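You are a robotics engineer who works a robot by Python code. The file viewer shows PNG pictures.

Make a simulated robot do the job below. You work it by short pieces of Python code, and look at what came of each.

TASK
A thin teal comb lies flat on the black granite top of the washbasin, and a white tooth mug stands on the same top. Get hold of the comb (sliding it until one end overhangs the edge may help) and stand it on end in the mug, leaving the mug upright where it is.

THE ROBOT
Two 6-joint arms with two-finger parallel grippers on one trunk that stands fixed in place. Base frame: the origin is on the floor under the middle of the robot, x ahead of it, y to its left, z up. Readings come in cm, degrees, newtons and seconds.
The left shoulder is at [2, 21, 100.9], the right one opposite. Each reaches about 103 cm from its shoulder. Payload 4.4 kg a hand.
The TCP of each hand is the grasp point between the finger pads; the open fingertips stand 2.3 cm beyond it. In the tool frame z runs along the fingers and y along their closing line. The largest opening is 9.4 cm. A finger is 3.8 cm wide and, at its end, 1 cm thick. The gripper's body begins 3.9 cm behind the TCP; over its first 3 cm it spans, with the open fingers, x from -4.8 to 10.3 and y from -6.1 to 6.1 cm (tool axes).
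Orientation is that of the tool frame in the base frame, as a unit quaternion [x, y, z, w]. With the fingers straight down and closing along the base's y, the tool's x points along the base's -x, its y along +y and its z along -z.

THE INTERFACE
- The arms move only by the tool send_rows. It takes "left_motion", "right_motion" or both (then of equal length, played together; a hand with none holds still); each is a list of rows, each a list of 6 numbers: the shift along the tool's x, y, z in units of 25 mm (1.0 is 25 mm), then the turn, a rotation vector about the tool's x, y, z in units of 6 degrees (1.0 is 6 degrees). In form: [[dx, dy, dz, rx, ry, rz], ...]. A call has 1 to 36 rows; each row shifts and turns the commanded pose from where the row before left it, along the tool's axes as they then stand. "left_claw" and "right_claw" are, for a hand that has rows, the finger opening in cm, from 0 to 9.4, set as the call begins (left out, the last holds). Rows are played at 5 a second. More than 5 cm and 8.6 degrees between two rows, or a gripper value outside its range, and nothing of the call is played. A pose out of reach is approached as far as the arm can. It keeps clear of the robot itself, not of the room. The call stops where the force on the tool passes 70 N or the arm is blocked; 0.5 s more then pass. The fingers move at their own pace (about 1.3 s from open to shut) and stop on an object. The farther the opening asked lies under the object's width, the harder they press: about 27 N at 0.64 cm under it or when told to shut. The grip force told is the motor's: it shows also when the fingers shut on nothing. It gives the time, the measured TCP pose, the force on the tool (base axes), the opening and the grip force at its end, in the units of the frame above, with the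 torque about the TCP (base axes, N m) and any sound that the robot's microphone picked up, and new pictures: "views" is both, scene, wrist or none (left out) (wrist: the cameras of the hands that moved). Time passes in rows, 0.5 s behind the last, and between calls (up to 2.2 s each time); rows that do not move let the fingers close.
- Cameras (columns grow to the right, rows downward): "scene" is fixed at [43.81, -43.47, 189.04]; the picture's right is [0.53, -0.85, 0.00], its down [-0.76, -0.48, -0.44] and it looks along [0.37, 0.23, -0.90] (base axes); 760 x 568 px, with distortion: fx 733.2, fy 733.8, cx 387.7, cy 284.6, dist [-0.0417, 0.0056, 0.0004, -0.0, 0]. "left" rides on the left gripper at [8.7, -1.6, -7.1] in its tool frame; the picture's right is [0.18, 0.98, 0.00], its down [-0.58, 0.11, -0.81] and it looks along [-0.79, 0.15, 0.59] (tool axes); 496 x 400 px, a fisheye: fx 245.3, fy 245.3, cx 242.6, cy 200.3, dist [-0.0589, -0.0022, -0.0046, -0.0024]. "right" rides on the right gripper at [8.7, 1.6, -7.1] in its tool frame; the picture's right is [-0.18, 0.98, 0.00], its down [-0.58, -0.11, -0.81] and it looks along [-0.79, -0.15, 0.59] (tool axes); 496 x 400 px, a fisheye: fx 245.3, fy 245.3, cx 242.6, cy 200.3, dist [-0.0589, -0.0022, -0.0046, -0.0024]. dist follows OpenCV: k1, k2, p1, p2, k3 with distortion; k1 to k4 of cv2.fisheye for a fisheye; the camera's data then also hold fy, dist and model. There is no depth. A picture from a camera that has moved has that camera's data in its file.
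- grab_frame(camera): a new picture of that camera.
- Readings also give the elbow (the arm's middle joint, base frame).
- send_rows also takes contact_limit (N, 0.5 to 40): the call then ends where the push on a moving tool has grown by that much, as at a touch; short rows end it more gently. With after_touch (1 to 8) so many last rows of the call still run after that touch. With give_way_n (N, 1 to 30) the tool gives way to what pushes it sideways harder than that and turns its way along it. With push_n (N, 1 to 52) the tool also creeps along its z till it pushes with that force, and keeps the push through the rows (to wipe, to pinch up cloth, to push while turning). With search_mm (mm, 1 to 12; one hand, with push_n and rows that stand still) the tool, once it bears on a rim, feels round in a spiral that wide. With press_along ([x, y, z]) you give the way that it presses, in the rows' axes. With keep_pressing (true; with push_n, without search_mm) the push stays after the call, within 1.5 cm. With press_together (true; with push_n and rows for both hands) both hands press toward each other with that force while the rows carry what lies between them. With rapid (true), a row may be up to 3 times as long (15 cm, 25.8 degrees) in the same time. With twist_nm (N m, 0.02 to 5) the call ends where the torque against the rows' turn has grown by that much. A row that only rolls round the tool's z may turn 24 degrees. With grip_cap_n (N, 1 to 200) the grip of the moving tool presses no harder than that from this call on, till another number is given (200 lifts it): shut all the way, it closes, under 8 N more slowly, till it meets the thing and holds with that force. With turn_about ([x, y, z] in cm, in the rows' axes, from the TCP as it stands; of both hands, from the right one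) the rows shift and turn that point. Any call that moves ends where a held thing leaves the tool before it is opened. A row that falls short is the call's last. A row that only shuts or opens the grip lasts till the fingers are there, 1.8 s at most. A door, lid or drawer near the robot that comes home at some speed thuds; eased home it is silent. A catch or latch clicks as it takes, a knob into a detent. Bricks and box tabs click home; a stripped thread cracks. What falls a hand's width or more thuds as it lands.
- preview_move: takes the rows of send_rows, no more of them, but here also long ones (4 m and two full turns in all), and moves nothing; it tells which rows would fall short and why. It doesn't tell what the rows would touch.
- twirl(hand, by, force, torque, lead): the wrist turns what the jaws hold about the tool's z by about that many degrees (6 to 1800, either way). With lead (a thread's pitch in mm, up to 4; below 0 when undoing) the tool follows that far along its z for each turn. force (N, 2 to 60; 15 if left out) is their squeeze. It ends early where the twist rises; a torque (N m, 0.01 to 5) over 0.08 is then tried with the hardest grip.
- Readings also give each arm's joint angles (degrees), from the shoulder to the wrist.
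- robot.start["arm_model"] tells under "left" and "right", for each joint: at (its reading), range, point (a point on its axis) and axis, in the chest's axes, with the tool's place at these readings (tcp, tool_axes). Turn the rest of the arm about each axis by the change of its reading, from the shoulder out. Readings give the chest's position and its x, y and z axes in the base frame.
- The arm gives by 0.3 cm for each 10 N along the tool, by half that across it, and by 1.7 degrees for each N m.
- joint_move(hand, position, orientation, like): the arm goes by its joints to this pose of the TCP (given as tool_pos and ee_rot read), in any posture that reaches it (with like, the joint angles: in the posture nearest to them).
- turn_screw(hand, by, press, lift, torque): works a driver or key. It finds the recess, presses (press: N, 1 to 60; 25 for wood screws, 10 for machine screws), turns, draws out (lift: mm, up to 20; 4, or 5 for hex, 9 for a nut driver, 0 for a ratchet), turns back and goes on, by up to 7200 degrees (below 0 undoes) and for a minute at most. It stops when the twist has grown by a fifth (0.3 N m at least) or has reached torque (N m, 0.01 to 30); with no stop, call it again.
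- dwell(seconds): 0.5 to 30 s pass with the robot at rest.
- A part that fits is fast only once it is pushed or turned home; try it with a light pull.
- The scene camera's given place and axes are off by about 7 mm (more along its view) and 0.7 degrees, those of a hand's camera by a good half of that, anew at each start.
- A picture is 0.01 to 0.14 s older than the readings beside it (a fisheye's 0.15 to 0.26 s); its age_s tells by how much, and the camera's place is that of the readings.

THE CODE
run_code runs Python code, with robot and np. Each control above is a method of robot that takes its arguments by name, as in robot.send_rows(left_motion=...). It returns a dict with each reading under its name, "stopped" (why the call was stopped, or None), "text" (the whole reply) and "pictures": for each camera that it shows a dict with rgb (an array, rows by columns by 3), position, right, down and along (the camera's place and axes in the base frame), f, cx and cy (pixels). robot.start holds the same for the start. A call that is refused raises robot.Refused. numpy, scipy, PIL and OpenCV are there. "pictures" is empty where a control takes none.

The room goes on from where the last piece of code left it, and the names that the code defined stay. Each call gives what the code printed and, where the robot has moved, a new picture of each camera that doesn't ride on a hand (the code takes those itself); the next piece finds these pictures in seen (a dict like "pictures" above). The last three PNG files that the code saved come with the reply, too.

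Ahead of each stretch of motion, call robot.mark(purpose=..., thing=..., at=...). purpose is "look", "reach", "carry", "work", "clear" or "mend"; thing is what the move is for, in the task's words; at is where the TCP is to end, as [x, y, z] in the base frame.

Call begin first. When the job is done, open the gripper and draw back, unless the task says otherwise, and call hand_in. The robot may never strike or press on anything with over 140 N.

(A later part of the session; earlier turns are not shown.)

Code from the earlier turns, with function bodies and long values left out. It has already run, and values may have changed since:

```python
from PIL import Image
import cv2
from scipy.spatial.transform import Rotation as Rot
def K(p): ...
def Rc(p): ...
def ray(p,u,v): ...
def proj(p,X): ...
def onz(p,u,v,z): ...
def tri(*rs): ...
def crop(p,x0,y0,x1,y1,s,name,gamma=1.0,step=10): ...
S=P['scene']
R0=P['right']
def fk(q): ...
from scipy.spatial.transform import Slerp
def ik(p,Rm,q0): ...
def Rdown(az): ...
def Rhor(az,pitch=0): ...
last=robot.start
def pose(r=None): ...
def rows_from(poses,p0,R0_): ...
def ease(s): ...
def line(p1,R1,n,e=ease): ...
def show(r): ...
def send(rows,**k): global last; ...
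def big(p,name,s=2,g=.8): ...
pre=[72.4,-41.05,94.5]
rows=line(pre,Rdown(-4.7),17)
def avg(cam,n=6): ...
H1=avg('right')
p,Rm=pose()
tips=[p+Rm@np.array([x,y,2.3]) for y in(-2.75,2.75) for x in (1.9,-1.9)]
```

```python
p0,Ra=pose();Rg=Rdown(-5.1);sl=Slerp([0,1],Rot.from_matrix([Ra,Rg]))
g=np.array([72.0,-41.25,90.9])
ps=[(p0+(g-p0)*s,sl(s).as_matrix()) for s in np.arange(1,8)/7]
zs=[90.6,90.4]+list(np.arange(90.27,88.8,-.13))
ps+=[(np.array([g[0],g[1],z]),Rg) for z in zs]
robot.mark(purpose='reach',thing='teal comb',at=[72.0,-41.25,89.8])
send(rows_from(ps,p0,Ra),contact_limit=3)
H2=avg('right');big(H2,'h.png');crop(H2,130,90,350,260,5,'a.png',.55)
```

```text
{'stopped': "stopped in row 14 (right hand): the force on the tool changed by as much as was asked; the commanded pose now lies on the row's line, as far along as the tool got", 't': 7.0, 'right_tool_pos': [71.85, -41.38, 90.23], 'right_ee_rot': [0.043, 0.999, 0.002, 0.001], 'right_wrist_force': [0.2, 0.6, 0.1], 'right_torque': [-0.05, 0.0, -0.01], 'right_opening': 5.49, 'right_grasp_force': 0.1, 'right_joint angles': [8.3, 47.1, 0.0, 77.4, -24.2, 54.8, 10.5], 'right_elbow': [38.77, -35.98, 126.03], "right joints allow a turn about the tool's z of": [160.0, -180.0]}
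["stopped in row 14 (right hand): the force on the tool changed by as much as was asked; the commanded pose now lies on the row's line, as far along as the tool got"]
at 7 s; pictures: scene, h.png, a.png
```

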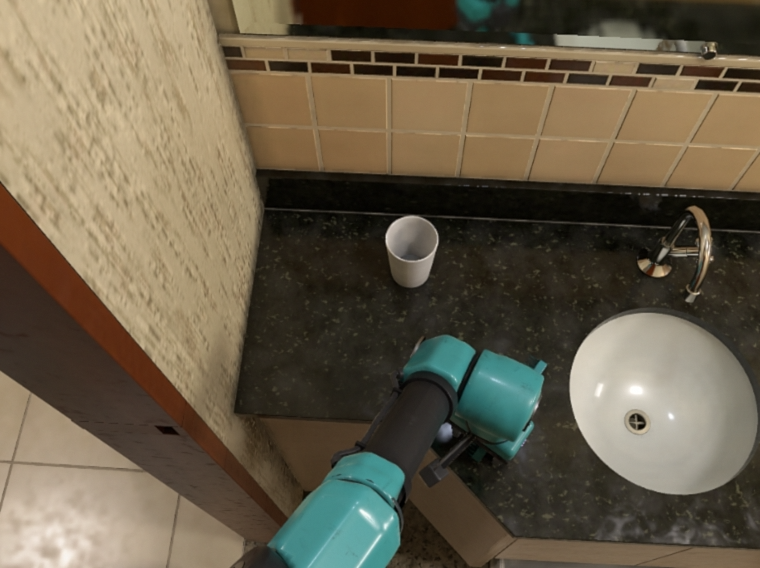

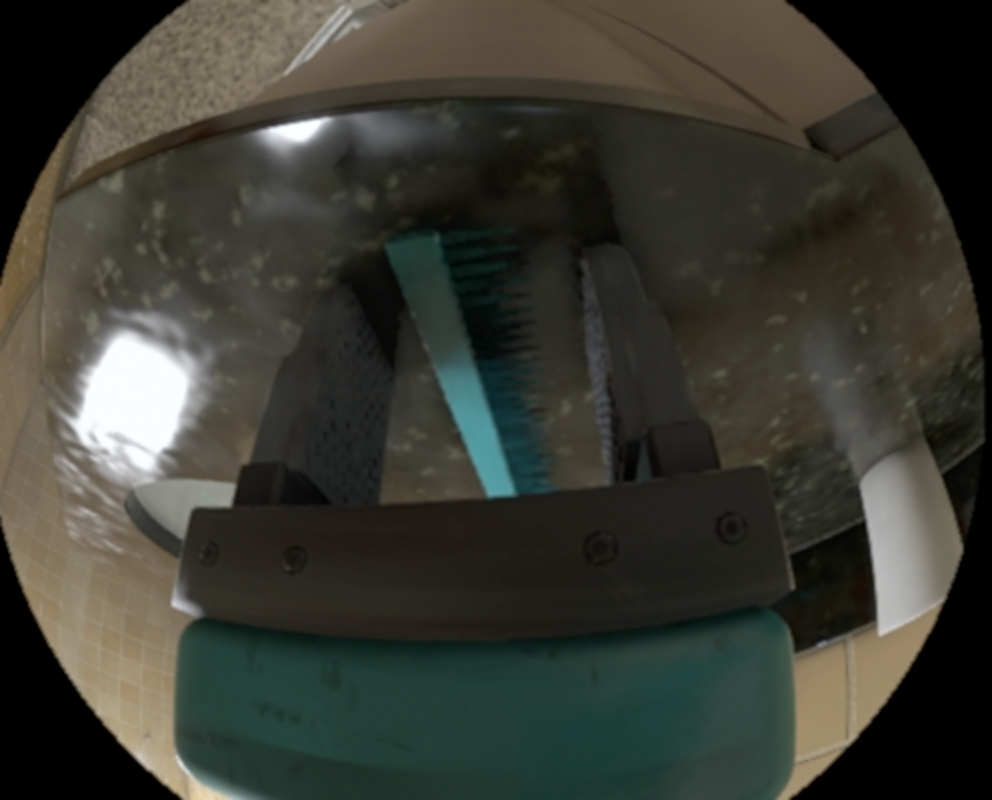

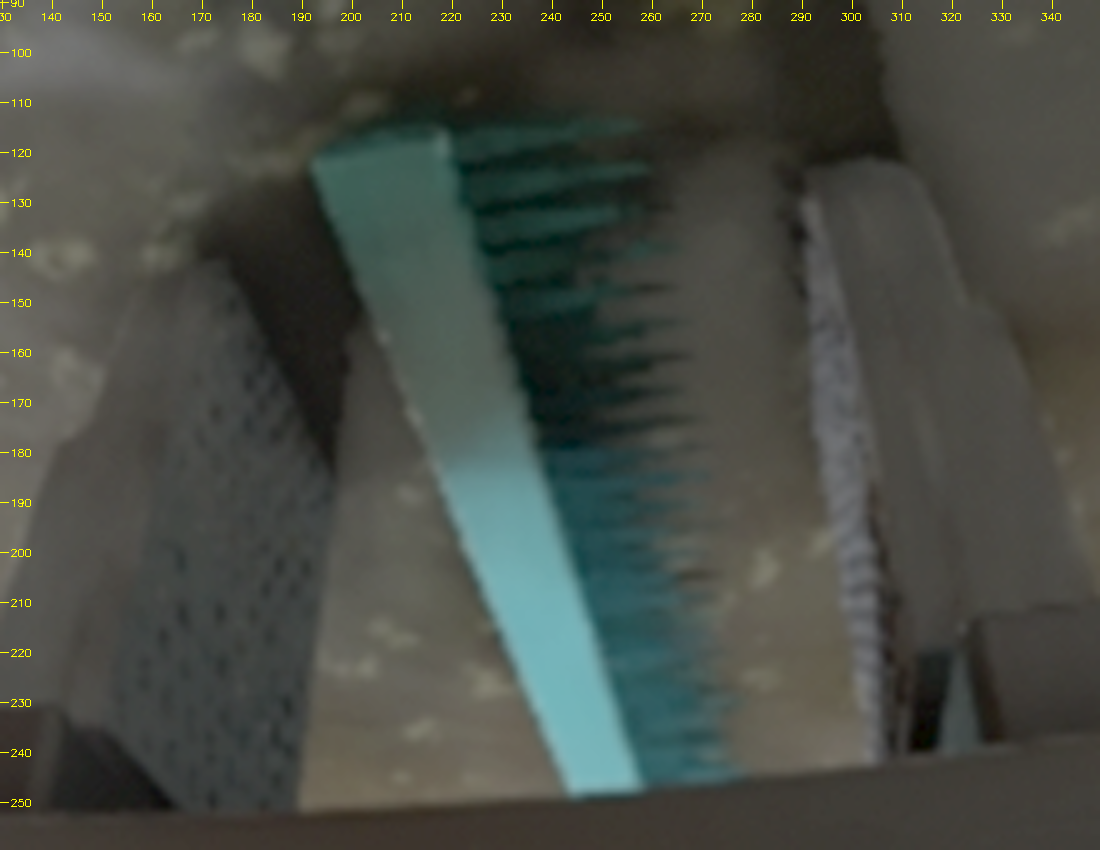

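```python
robot.mark(purpose='reach',thing='teal comb',at=[71.85,-41.38,90.17])
send([[0,0,.06/2.5,0,0,0]]+[[0]*6]*6,right_claw=0,grip_cap_n=8)
H3=avg('right');crop(H3,130,90,350,260,5,'a.png',.55)
```

```text
{'stopped': None, 't': 10.4, 'right_tool_pos': [71.81, -41.43, 90.21], 'right_ee_rot': [0.043, 0.999, 0.001, 0.0], 'right_wrist_force': [0.0, -0.4, 2.8], 'right_mean force': [-0.35, 0.31, 3.09], 'right_torque': [0.05, 0.07, -0.02], 'right_opening': 3.18, 'right_grasp_force': 6.6, 'right_joint angles': [8.3, 47.1, 0.0, 77.5, -24.5, 55.0, 10.8], 'right_elbow': [38.77, -35.98, 126.03], "right joints allow a turn about the tool's z of": [160.0, -180.0]}
[]
at 10 s; pictures: scene, a.png
```

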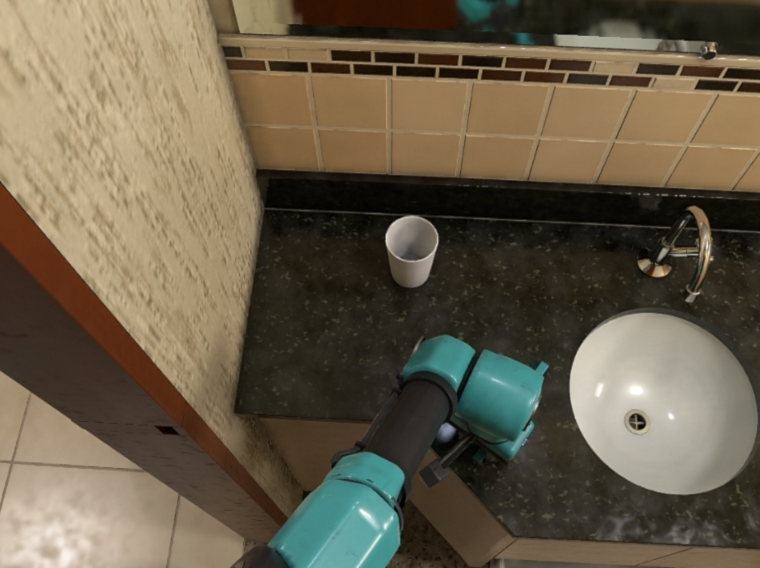

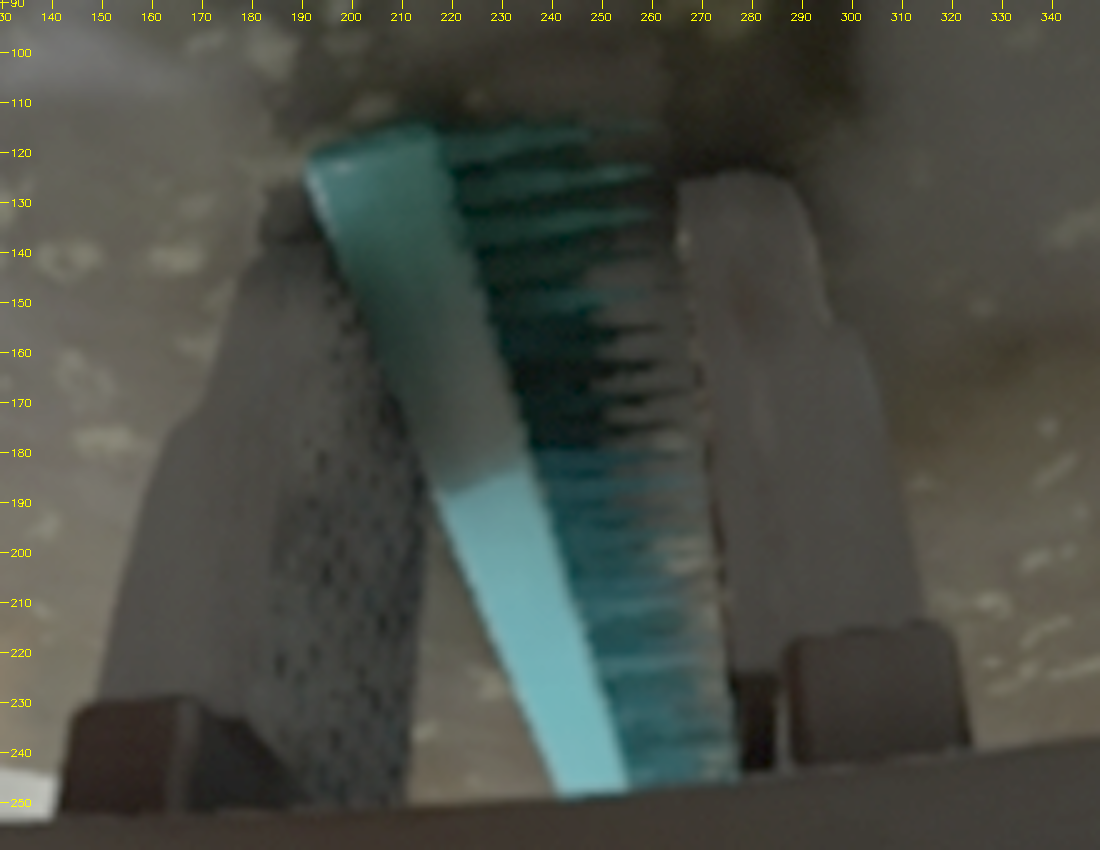

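```python
p0,Ra=pose()
robot.mark(purpose='carry',thing='teal comb',at=list(p0+[0,0,4]))
send(line(p0+[0,0,4],Ra,5))
H4=avg('right');big(H4,'h.png');crop(H4,130,90,350,260,5,'a.png',.55)
```

```text
{'stopped': None, 't': 11.7, 'right_tool_pos': [72.04, -41.11, 94.12], 'right_ee_rot': [0.043, 0.999, 0.0, 0.0], 'right_wrist_force': [-0.1, 0.5, -1.0], 'right_torque': [0.0, -0.02, 0.0], 'right_opening': 3.18, 'right_grasp_force': 6.5, 'right_joint angles': [7.1, 44.9, 0.0, 75.7, -23.5, 59.0, 10.0], 'right_elbow': [38.02, -35.31, 127.48], "right joints allow a turn about the tool's z of": [160.0, -180.0]}
[]
at 12 s; pictures: scene, h.png, a.png
```

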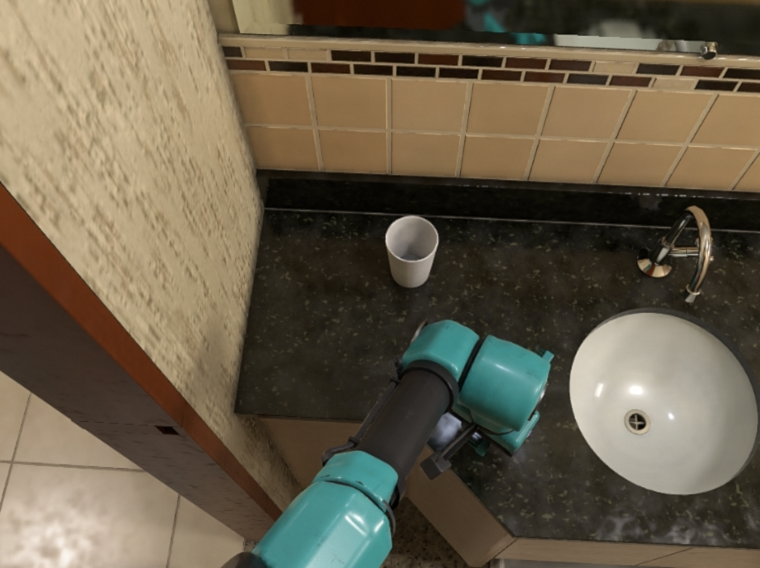

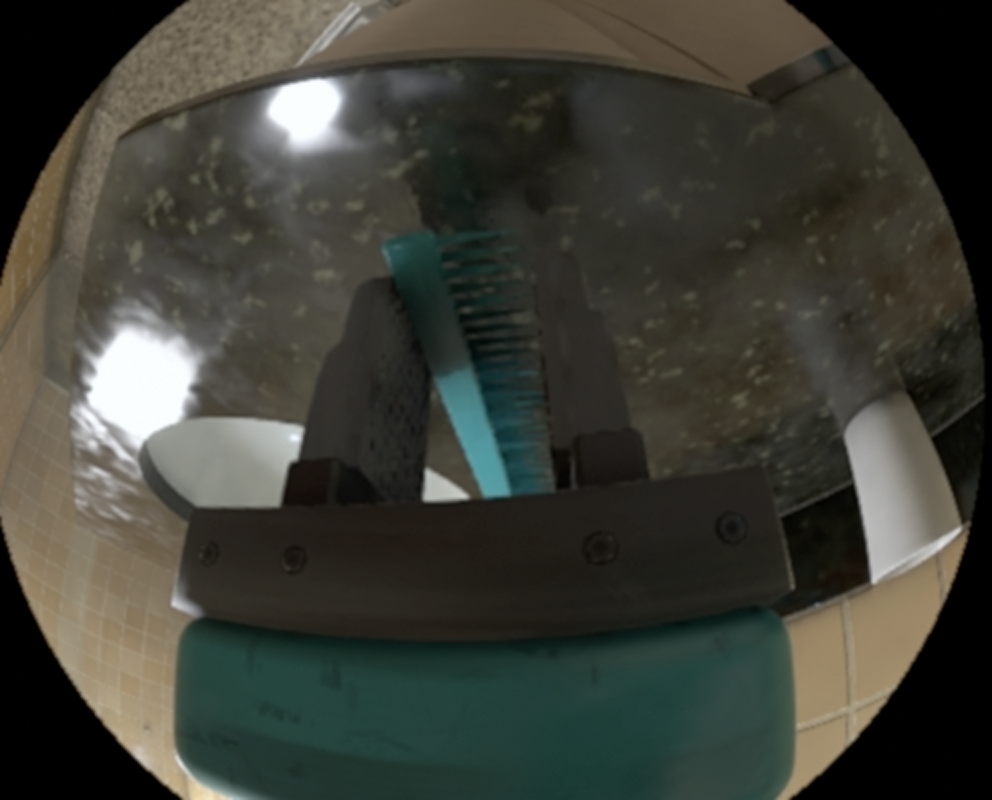

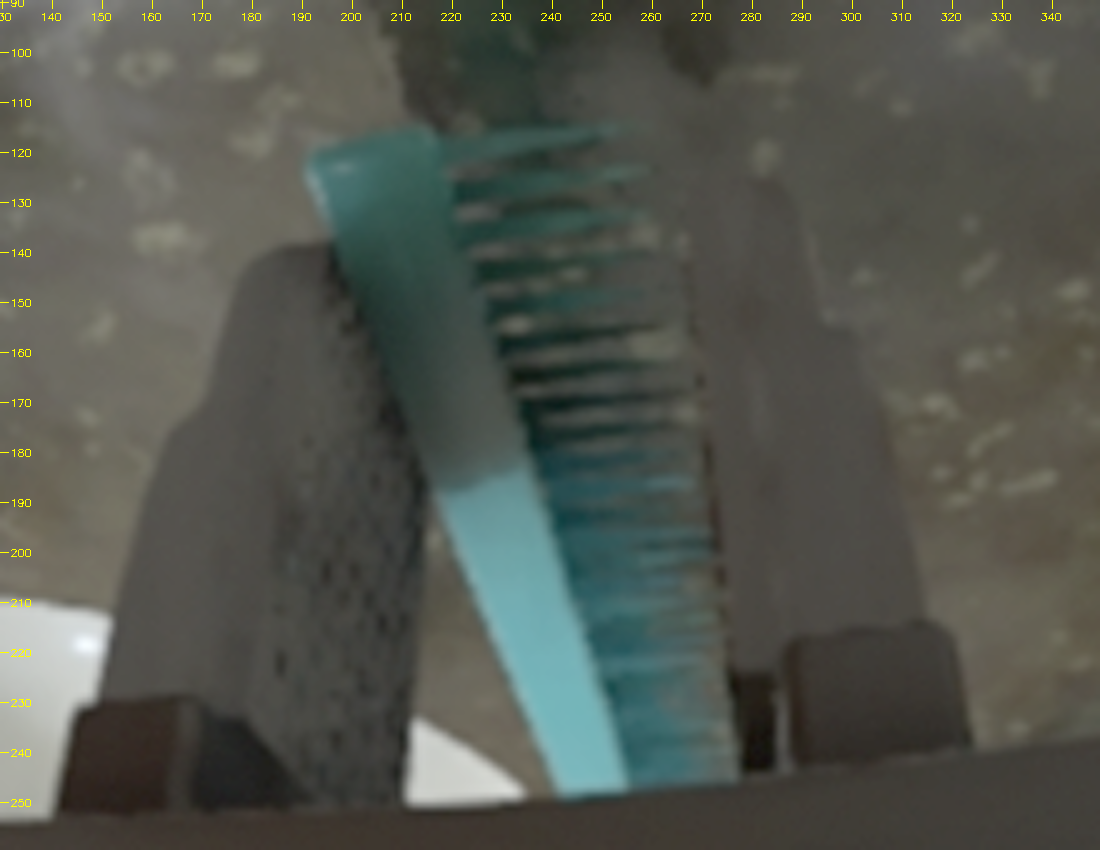

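```python
print('scene rim',onz(S,411.6,238.4,97.9),np.linalg.norm(onz(S,385,238,97.9)-onz(S,438.3,239,97.9)))
print('H1 rim',tri(ray(S,411.6,238.4),ray(H1,457.7,273.5)))
print('base front',onz(S,410,287.5,87.9),onz(H1,431,197,87.9))
MUG=np.array([89.4,-18.9])
AZ=32;Rf=Rhor(AZ,10);u=np.array([np.cos(np.radians(AZ)),np.sin(np.radians(AZ)),0])
TIP=np.array([-15.1,0,2.1])
pf=np.r_[MUG,101.0]+.3*u-Rf@TIP
p0,Ra=pose();sl=Slerp([0,1],Rot.from_matrix([Ra,Rf]))
N=30;ps=[];q=np.array(last['right_joint angles'])
c1=p0+[0,3,14];c2=pf+[-8,-9,3]
for i in range(1,N+1):
    s=ease(i/N)
    p=(1-s)**3*p0+3*s*(1-s)**2*c1+3*s*s*(1-s)*c2+s**3*pf
    Rm=sl(s).as_matrix();ps.append((p,Rm));q,e=ik(p,Rm,q)
    if i%2==0: print(i,p,'tip',p+Rm@TIP,'q',q.round(0),round(e,2),'el',fk(q)[2][3])
rows=rows_from(ps,p0,Ra);A=np.array(rows)
print(np.linalg.norm(A[:,:3],axis=1).max()*2.5,np.linalg.norm(A[:,3:],axis=1).max()*6)
print(robot.preview_move(right_motion=rows_from(ps+[(pf-[0,0,13],Rf)],p0,Ra))['text'])
```

```text
scene rim [ 89.34 -18.74  97.9 ] 7.604078871684945
H1 rim (array([ 89.42, -18.87,  97.94]), [0.15, 0.15])
base front [ 86.85 -20.32  87.9 ] [ 87.05 -21.2   87.9 ]
2 [ 72.04 -40.99  94.65] tip [ 87.04 -42.62  92.44] q [  7.  45.   0.  74. -22.  60.  10.] 0.0 el [ 37.66 -35.43 127.73]
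4 [ 72.11 -40.62  96.14] tip [ 86.92 -43.17  93.58] q [  7.  45.   0.  72. -17.  64.  11.] 0.0 el [ 37.56 -35.45 127.86]
6 [ 72.35 -39.94  98.38] tip [ 86.75 -43.82  95.19] q [  7.  45.   0.  67. -11.  69.  14.] 0.0 el [ 37.51 -35.47 127.92]
8 [ 72.91 -38.87 101.16] tip [ 86.53 -44.3   96.98] q [ 7. 45.  0. 61. -3. 74. 19.] 0.0 el [ 37.59 -35.49 127.8 ]
10 [ 73.86 -37.39 104.23] tip [ 86.28 -44.3   98.72] q [ 7. 45.  0. 55.  6. 79. 27.] 0.0 el [ 37.8  -35.46 127.53]
12 [ 75.26 -35.5  107.34] tip [ 86.05 -43.55 100.19] q [ 7. 46.  0. 50. 15. 82. 37.] 0.0 el [ 38.05 -35.36 127.24]
14 [ 77.06 -33.25 110.25] tip [ 85.9  -41.87 101.29] q [ 7. 46.  0. 47. 24. 81. 48.] 0.0 el [ 38.18 -35.15 127.17]
16 [ 79.17 -30.76 112.73] tip [ 85.89 -39.24 101.99] q [ 6. 46.  0. 46. 32. 76. 59.] 0.0 el [ 38.13 -34.79 127.45]
18 [ 81.43 -28.16 114.65] tip [ 86.11 -35.81 102.32] q [ 5. 45.  0. 47. 39. 68. 68.] 0.0 el [ 37.97 -34.2  127.96]
20 [ 83.69 -25.62 115.92] tip [ 86.59 -31.91 102.33] q [ 4. 45.  0. 49. 46. 58. 76.] 0.0 el [ 37.89 -33.37 128.46]
22 [ 85.79 -23.29 116.57] tip [ 87.28 -27.93 102.13] q [ 2. 45.  0. 51. 51. 48. 82.] 0.0 el [ 38.01 -32.34 128.74]
24 [ 87.57 -21.3  116.73] tip [ 88.09 -24.28 101.78] q [ 0. 46.  0. 52. 56. 39. 86.] 0.0 el [ 38.33 -31.25 128.75]
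26 [ 88.94 -19.77 116.57] tip [ 88.87 -21.35 101.41] q [-1. 47.  0. 52. 61. 32. 89.] 0.0 el [ 38.74 -30.27 128.55]
28 [ 89.82 -18.79 116.34] tip [ 89.44 -19.43 101.12] q [-2. 47.  0. 53. 64. 28. 90.] 0.0 el [ 39.09 -29.58 128.31]
30 [ 90.12 -18.45 116.24] tip [ 89.65 -18.74 101.  ] q [-2. 48.  0. 53. 65. 26. 90.] 0.0 el [ 39.22 -29.32 128.2 ]
2.062236040338767 7.584616009352942
every row is in reach
at 12 s; pictures: scene
```

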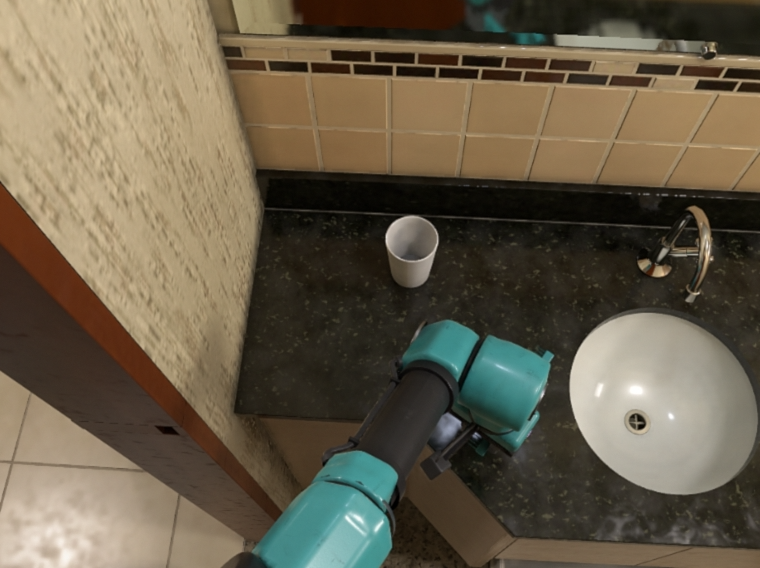

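```python
robot.mark(purpose='carry',thing='teal comb',at=[float(v) for v in pf])
send(rows)
H5=avg('right');big(H5,'h.png')
S5=avg('scene',3);crop(S5,340,130,500,310,5,'a.png',.8)
p,Rm=pose();print('tip',p+Rm@TIP,proj(S5,[p+Rm@TIP,p+Rm@np.array([2.9,0,2.1])]))
```

```text
{'stopped': None, 't': 18.0, 'right_tool_pos': [89.95, -18.58, 116.42], 'right_ee_rot': [0.736, 0.213, 0.618, -0.179], 'right_wrist_force': [-0.1, 0.4, -0.2], 'right_torque': [0.01, 0.01, 0.01], 'right_opening': 3.18, 'right_grasp_force': 7.6, 'right_joint angles': [-2.2, 47.1, 0.0, 53.3, 65.3, 26.1, 90.0], 'right_elbow': [39.02, -29.7, 128.36], "right joints allow a turn about the tool's z of": [80.0, -260.0]}
[]
tip [ 89.49 -18.87 101.18] [[413.59 226.26]
 [417.9  127.83]]
at 18 s; pictures: scene, h.png, a.png
```

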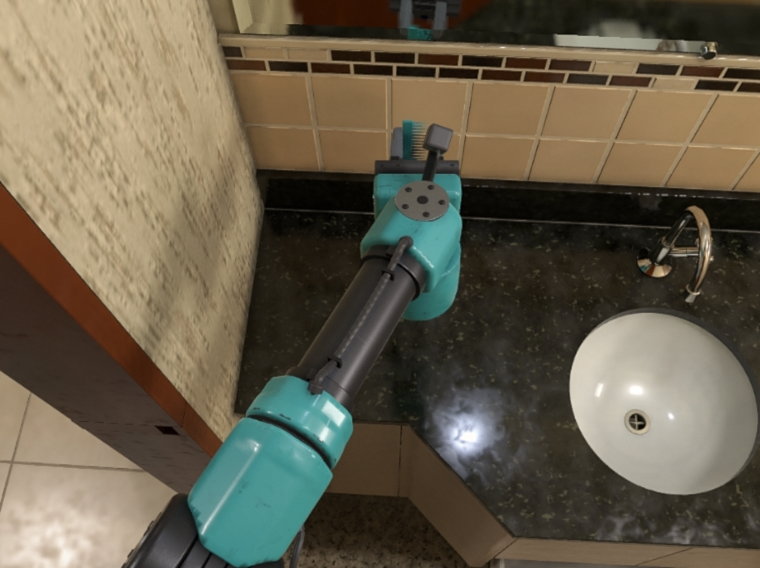

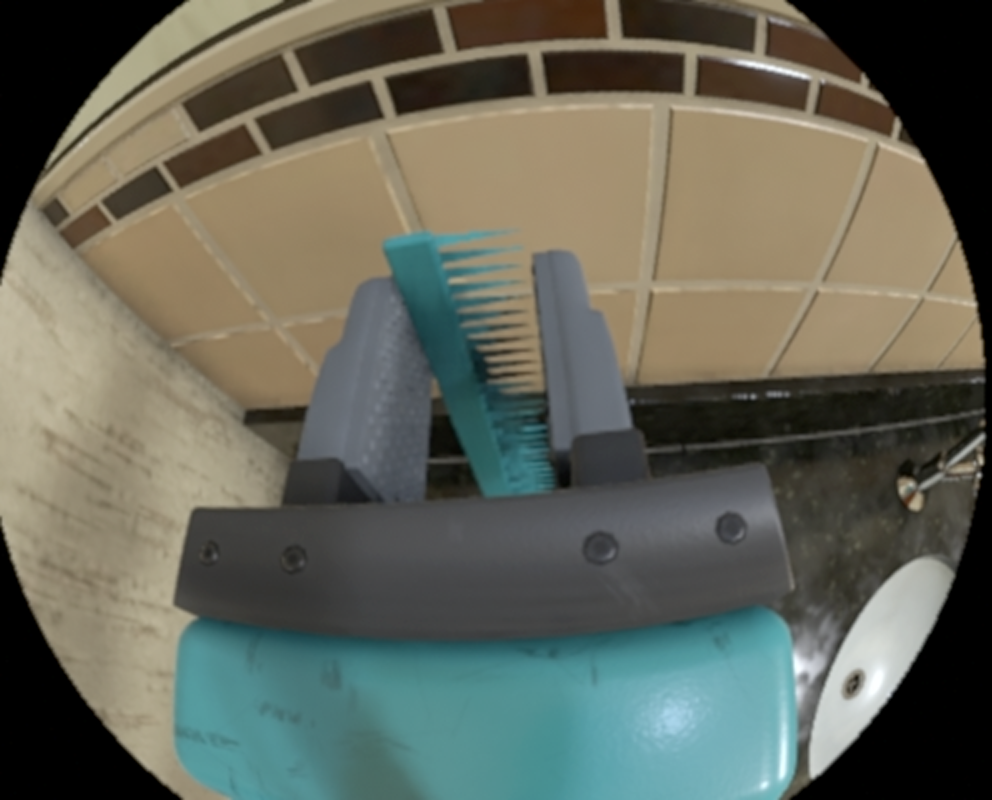

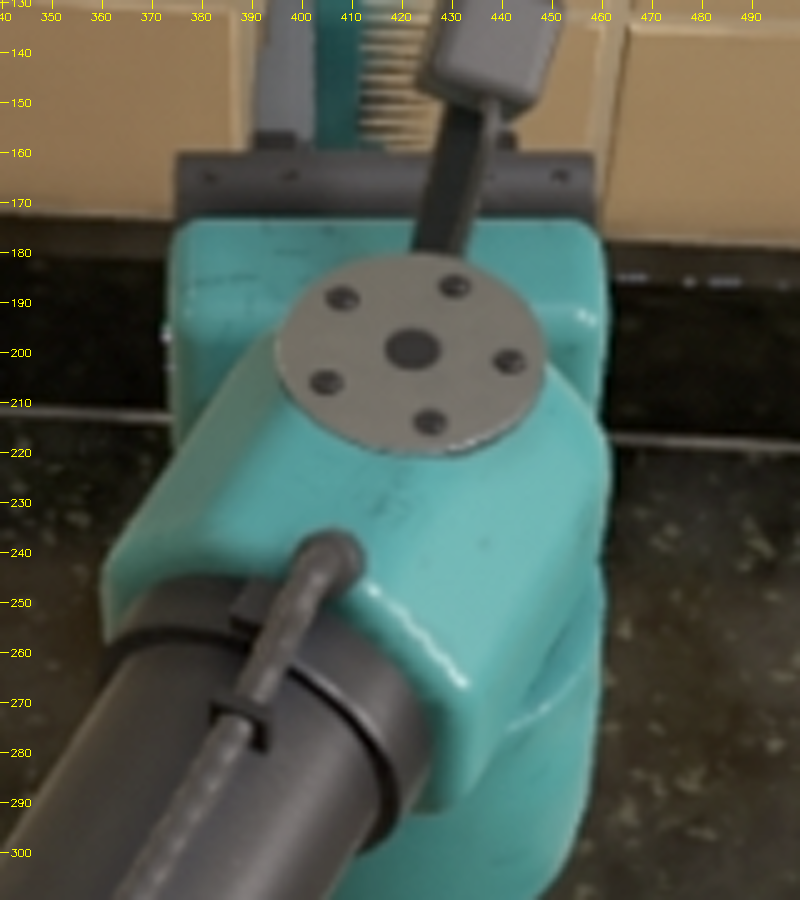

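```python
print('R0 rim',onz(R0,443,146,97.9))
p0,Ra=pose()
d=list(np.arange(1,12.1,1.0))+list(12+np.arange(1,13)*.12)
ps=[(p0-[0,0,z],Ra) for z in d]
robot.mark(purpose='carry',thing='teal comb',at=[float(v) for v in p0-[0,0,12.8]])
send(rows_from(ps,p0,Ra),contact_limit=2)
H6=avg('right');big(H6,'h.png')
p,Rm=pose();print('tip',p+Rm@TIP)
```

```text
R0 rim [ 89.02 -19.2   97.9 ]
{'stopped': "stopped in row 24 (right hand): the force on the tool changed by as much as was asked; the commanded pose now lies on the row's line, as far along as the tool got", 't': 25.8, 'right_tool_pos': [89.73, -18.65, 103.15], 'right_ee_rot': [0.736, 0.213, 0.618, -0.178], 'right_wrist_force': [-0.7, 0.8, 0.7], 'right_torque': [0.01, 0.0, 0.01], 'right_opening': 3.18, 'right_grasp_force': 7.2, 'right_joint angles': [3.6, 53.7, 0.0, 58.9, 89.2, 28.9, 61.3], 'right_elbow': [42.18, -31.69, 122.68], "right joints allow a turn about the tool's z of": [110.0, -230.0]}
["stopped in row 24 (right hand): the force on the tool changed by as much as was asked; the commanded pose now lies on the row's line, as far along as the tool got"]
tip [ 89.28 -18.96  87.91]
at 26 s; pictures: scene, h.png
```

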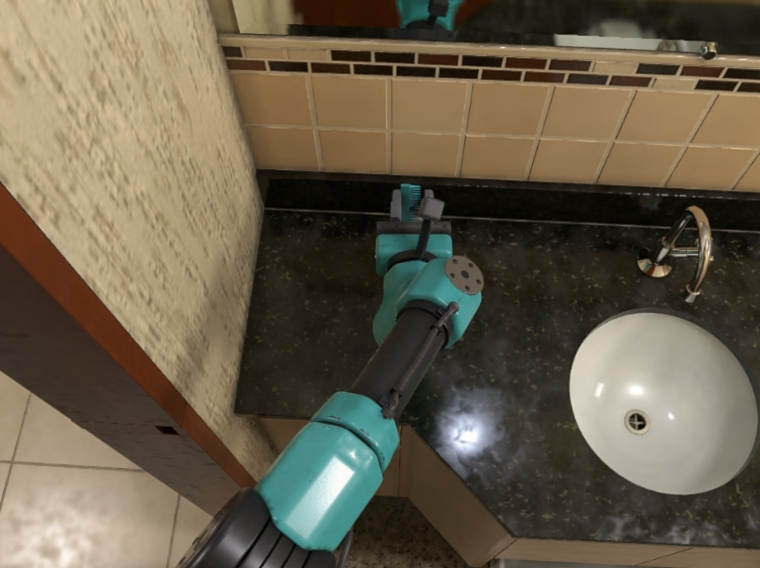

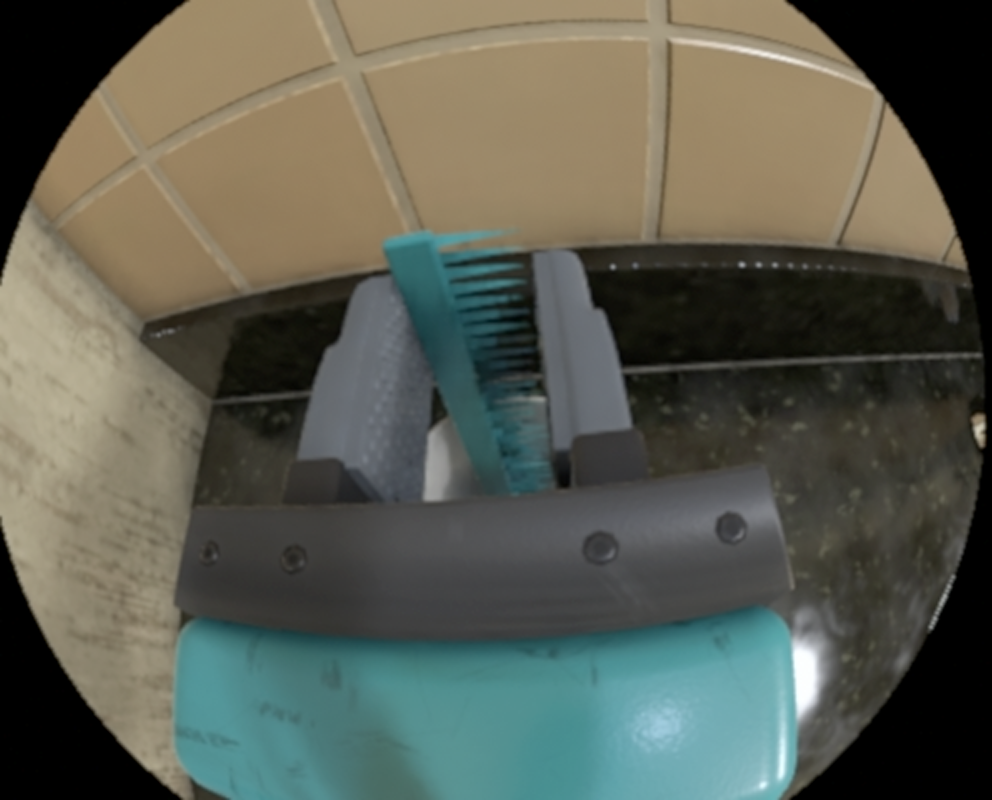

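```python
t=np.linspace(0,2*np.pi,60);ring=np.c_[89.3+3.8*np.cos(t),-18.9+3.8*np.sin(t),np.full(60,97.9)]
Q=dict(H6);im=H6['rgb'].copy()
for a in proj(H6,ring): im[int(round(a[1])),int(round(a[0]))]=(255,0,0)
Q['rgb']=im;crop(Q,170,150,350,320,5,'a.png',.8)
```

```text
at 26 s; pictures: a.png
```

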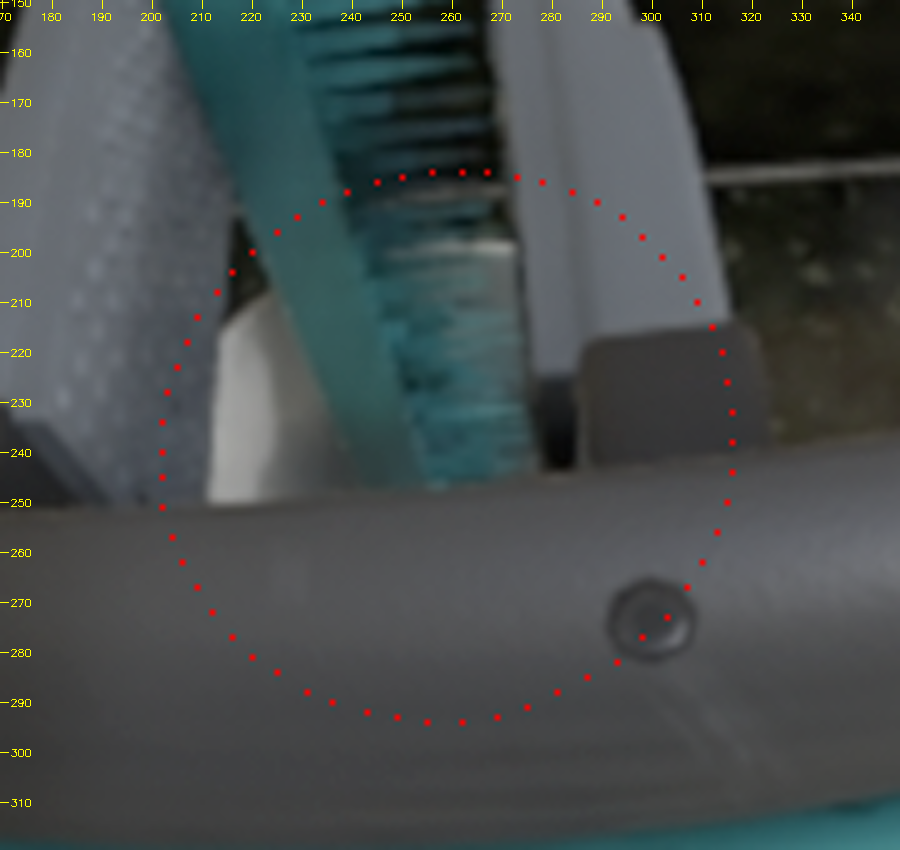

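```python
p0,Ra=pose();pe=np.array([75.,-30.,109.]);c=p0-9*Ra[:,2]
ps=[(p0,Ra)]*4
for i in range(1,11):
    s=ease(i/10);ps.append(((1-s)**2*p0+2*s*(1-s)*c+s*s*pe,Ra))
q=np.array(last['right_joint angles'])
for p,Rm in ps[4::3]:
    q,e=ik(p,Rm,q);print(q,fk(q)[2][3])
rows=rows_from(ps,p0,Ra)
pv=robot.preview_move(right_motion=rows)['text'];print(pv)
if 'every row' in pv:
    robot.mark(purpose='clear',thing='teal comb',at=[float(v) for v in pe])
    send(rows,right_claw=6.0)
    H7=avg('right');big(H7,'h.png')
    S7=avg('scene',4);crop(S7,360,165,470,300,7,'a.png',.9)
```

```text
[ 3.9  53.15  0.   59.9  89.83 29.3  60.31] [ 41.72 -32.01 123.28]
[ 6.94 46.2   0.   70.89 95.13 32.22 52.65] [ 38.25 -35.2  127.06]
[11.14 37.24  0.   81.86 95.59 36.11 49.7 ] [ 32.9  -38.61 131.5 ]
[13.39 32.77  0.   85.9  93.72 38.04 50.68] [ 29.91 -39.94 133.51]
every row is in reach
{'stopped': None, 't': 29.4, 'right_tool_pos': [75.07, -29.91, 108.99], 'right_ee_rot': [0.736, 0.212, 0.618, -0.178], 'right_wrist_force': [0.5, -1.3, 0.3], 'right_torque': [0.01, -0.02, 0.02], 'right_opening': 5.94, 'right_grasp_force': 0.1, 'right_joint angles': [13.3, 32.7, 0.0, 86.1, 94.0, 37.8, 50.6], 'right_elbow': [29.74, -39.85, 133.61], "right joints allow a turn about the tool's z of": [120.0, -220.0]}
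[]
at 29 s; pictures: scene, h.png, a.png
```

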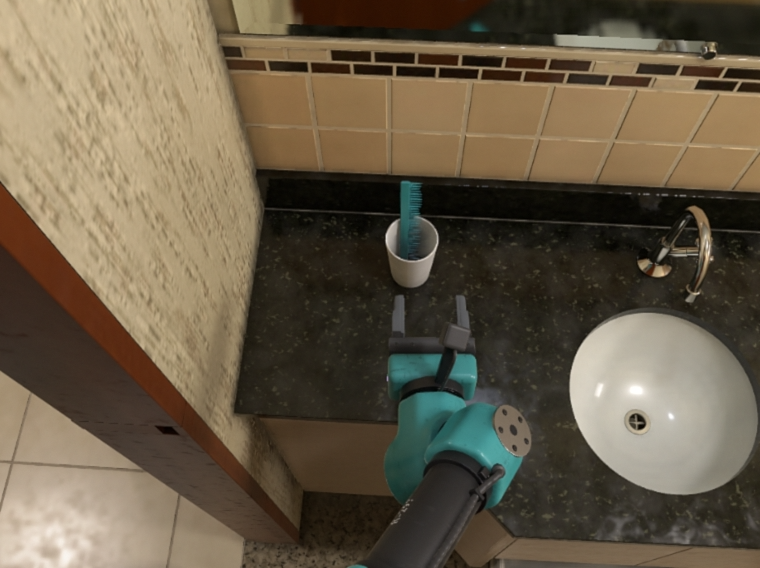

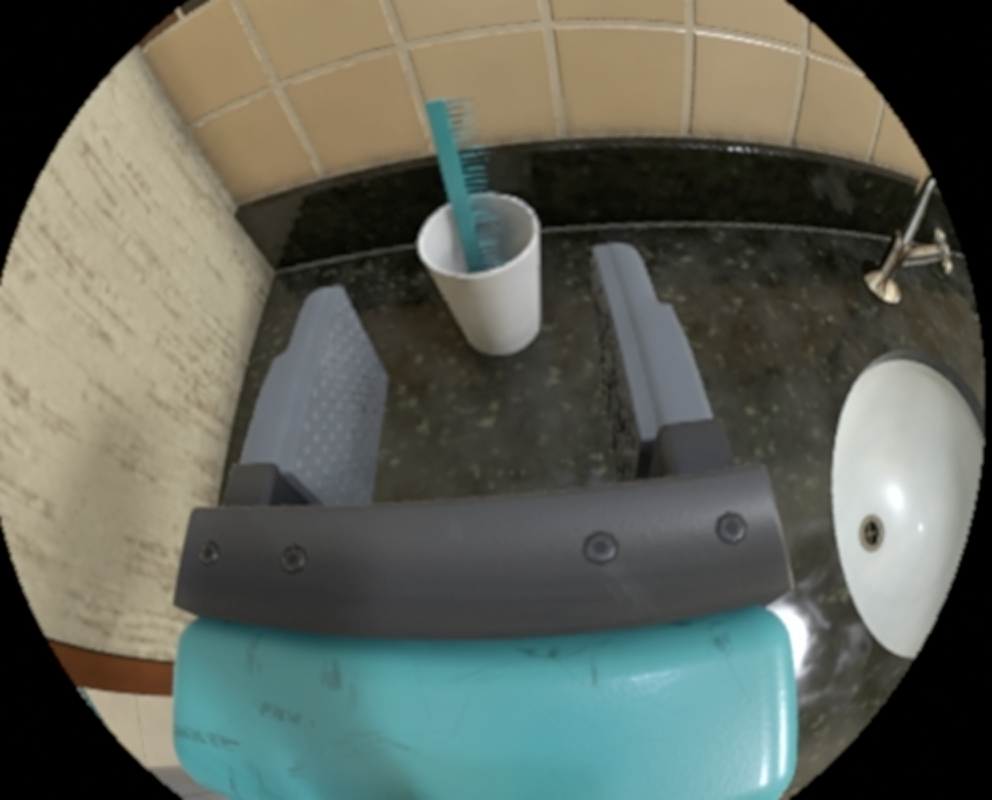

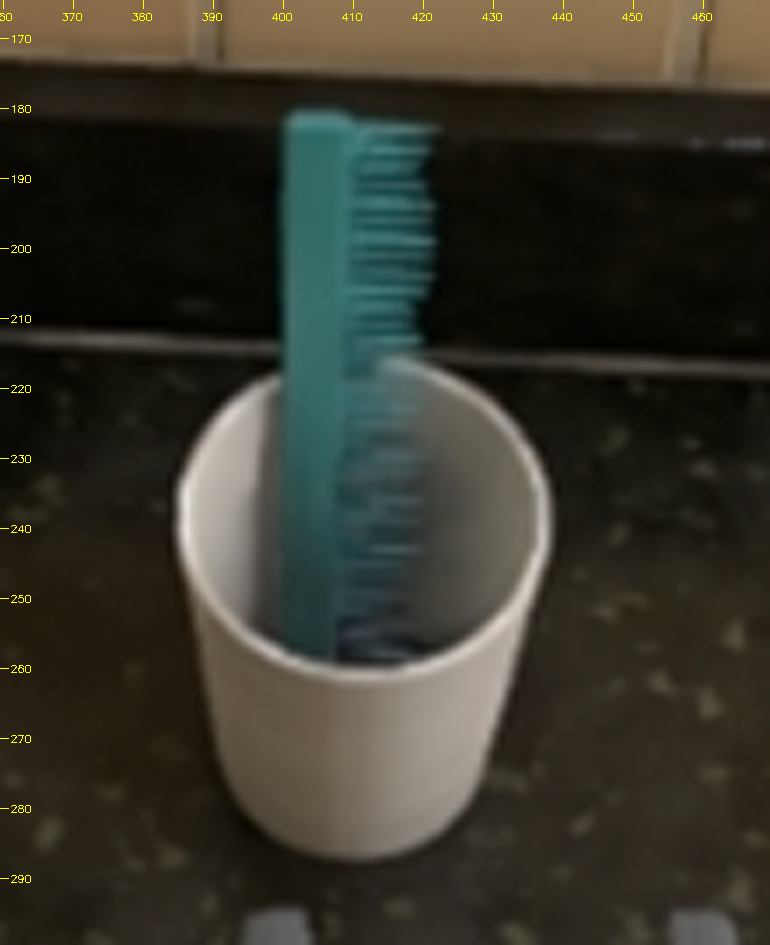

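Request:
hand_in()

```text
Handed in.
```

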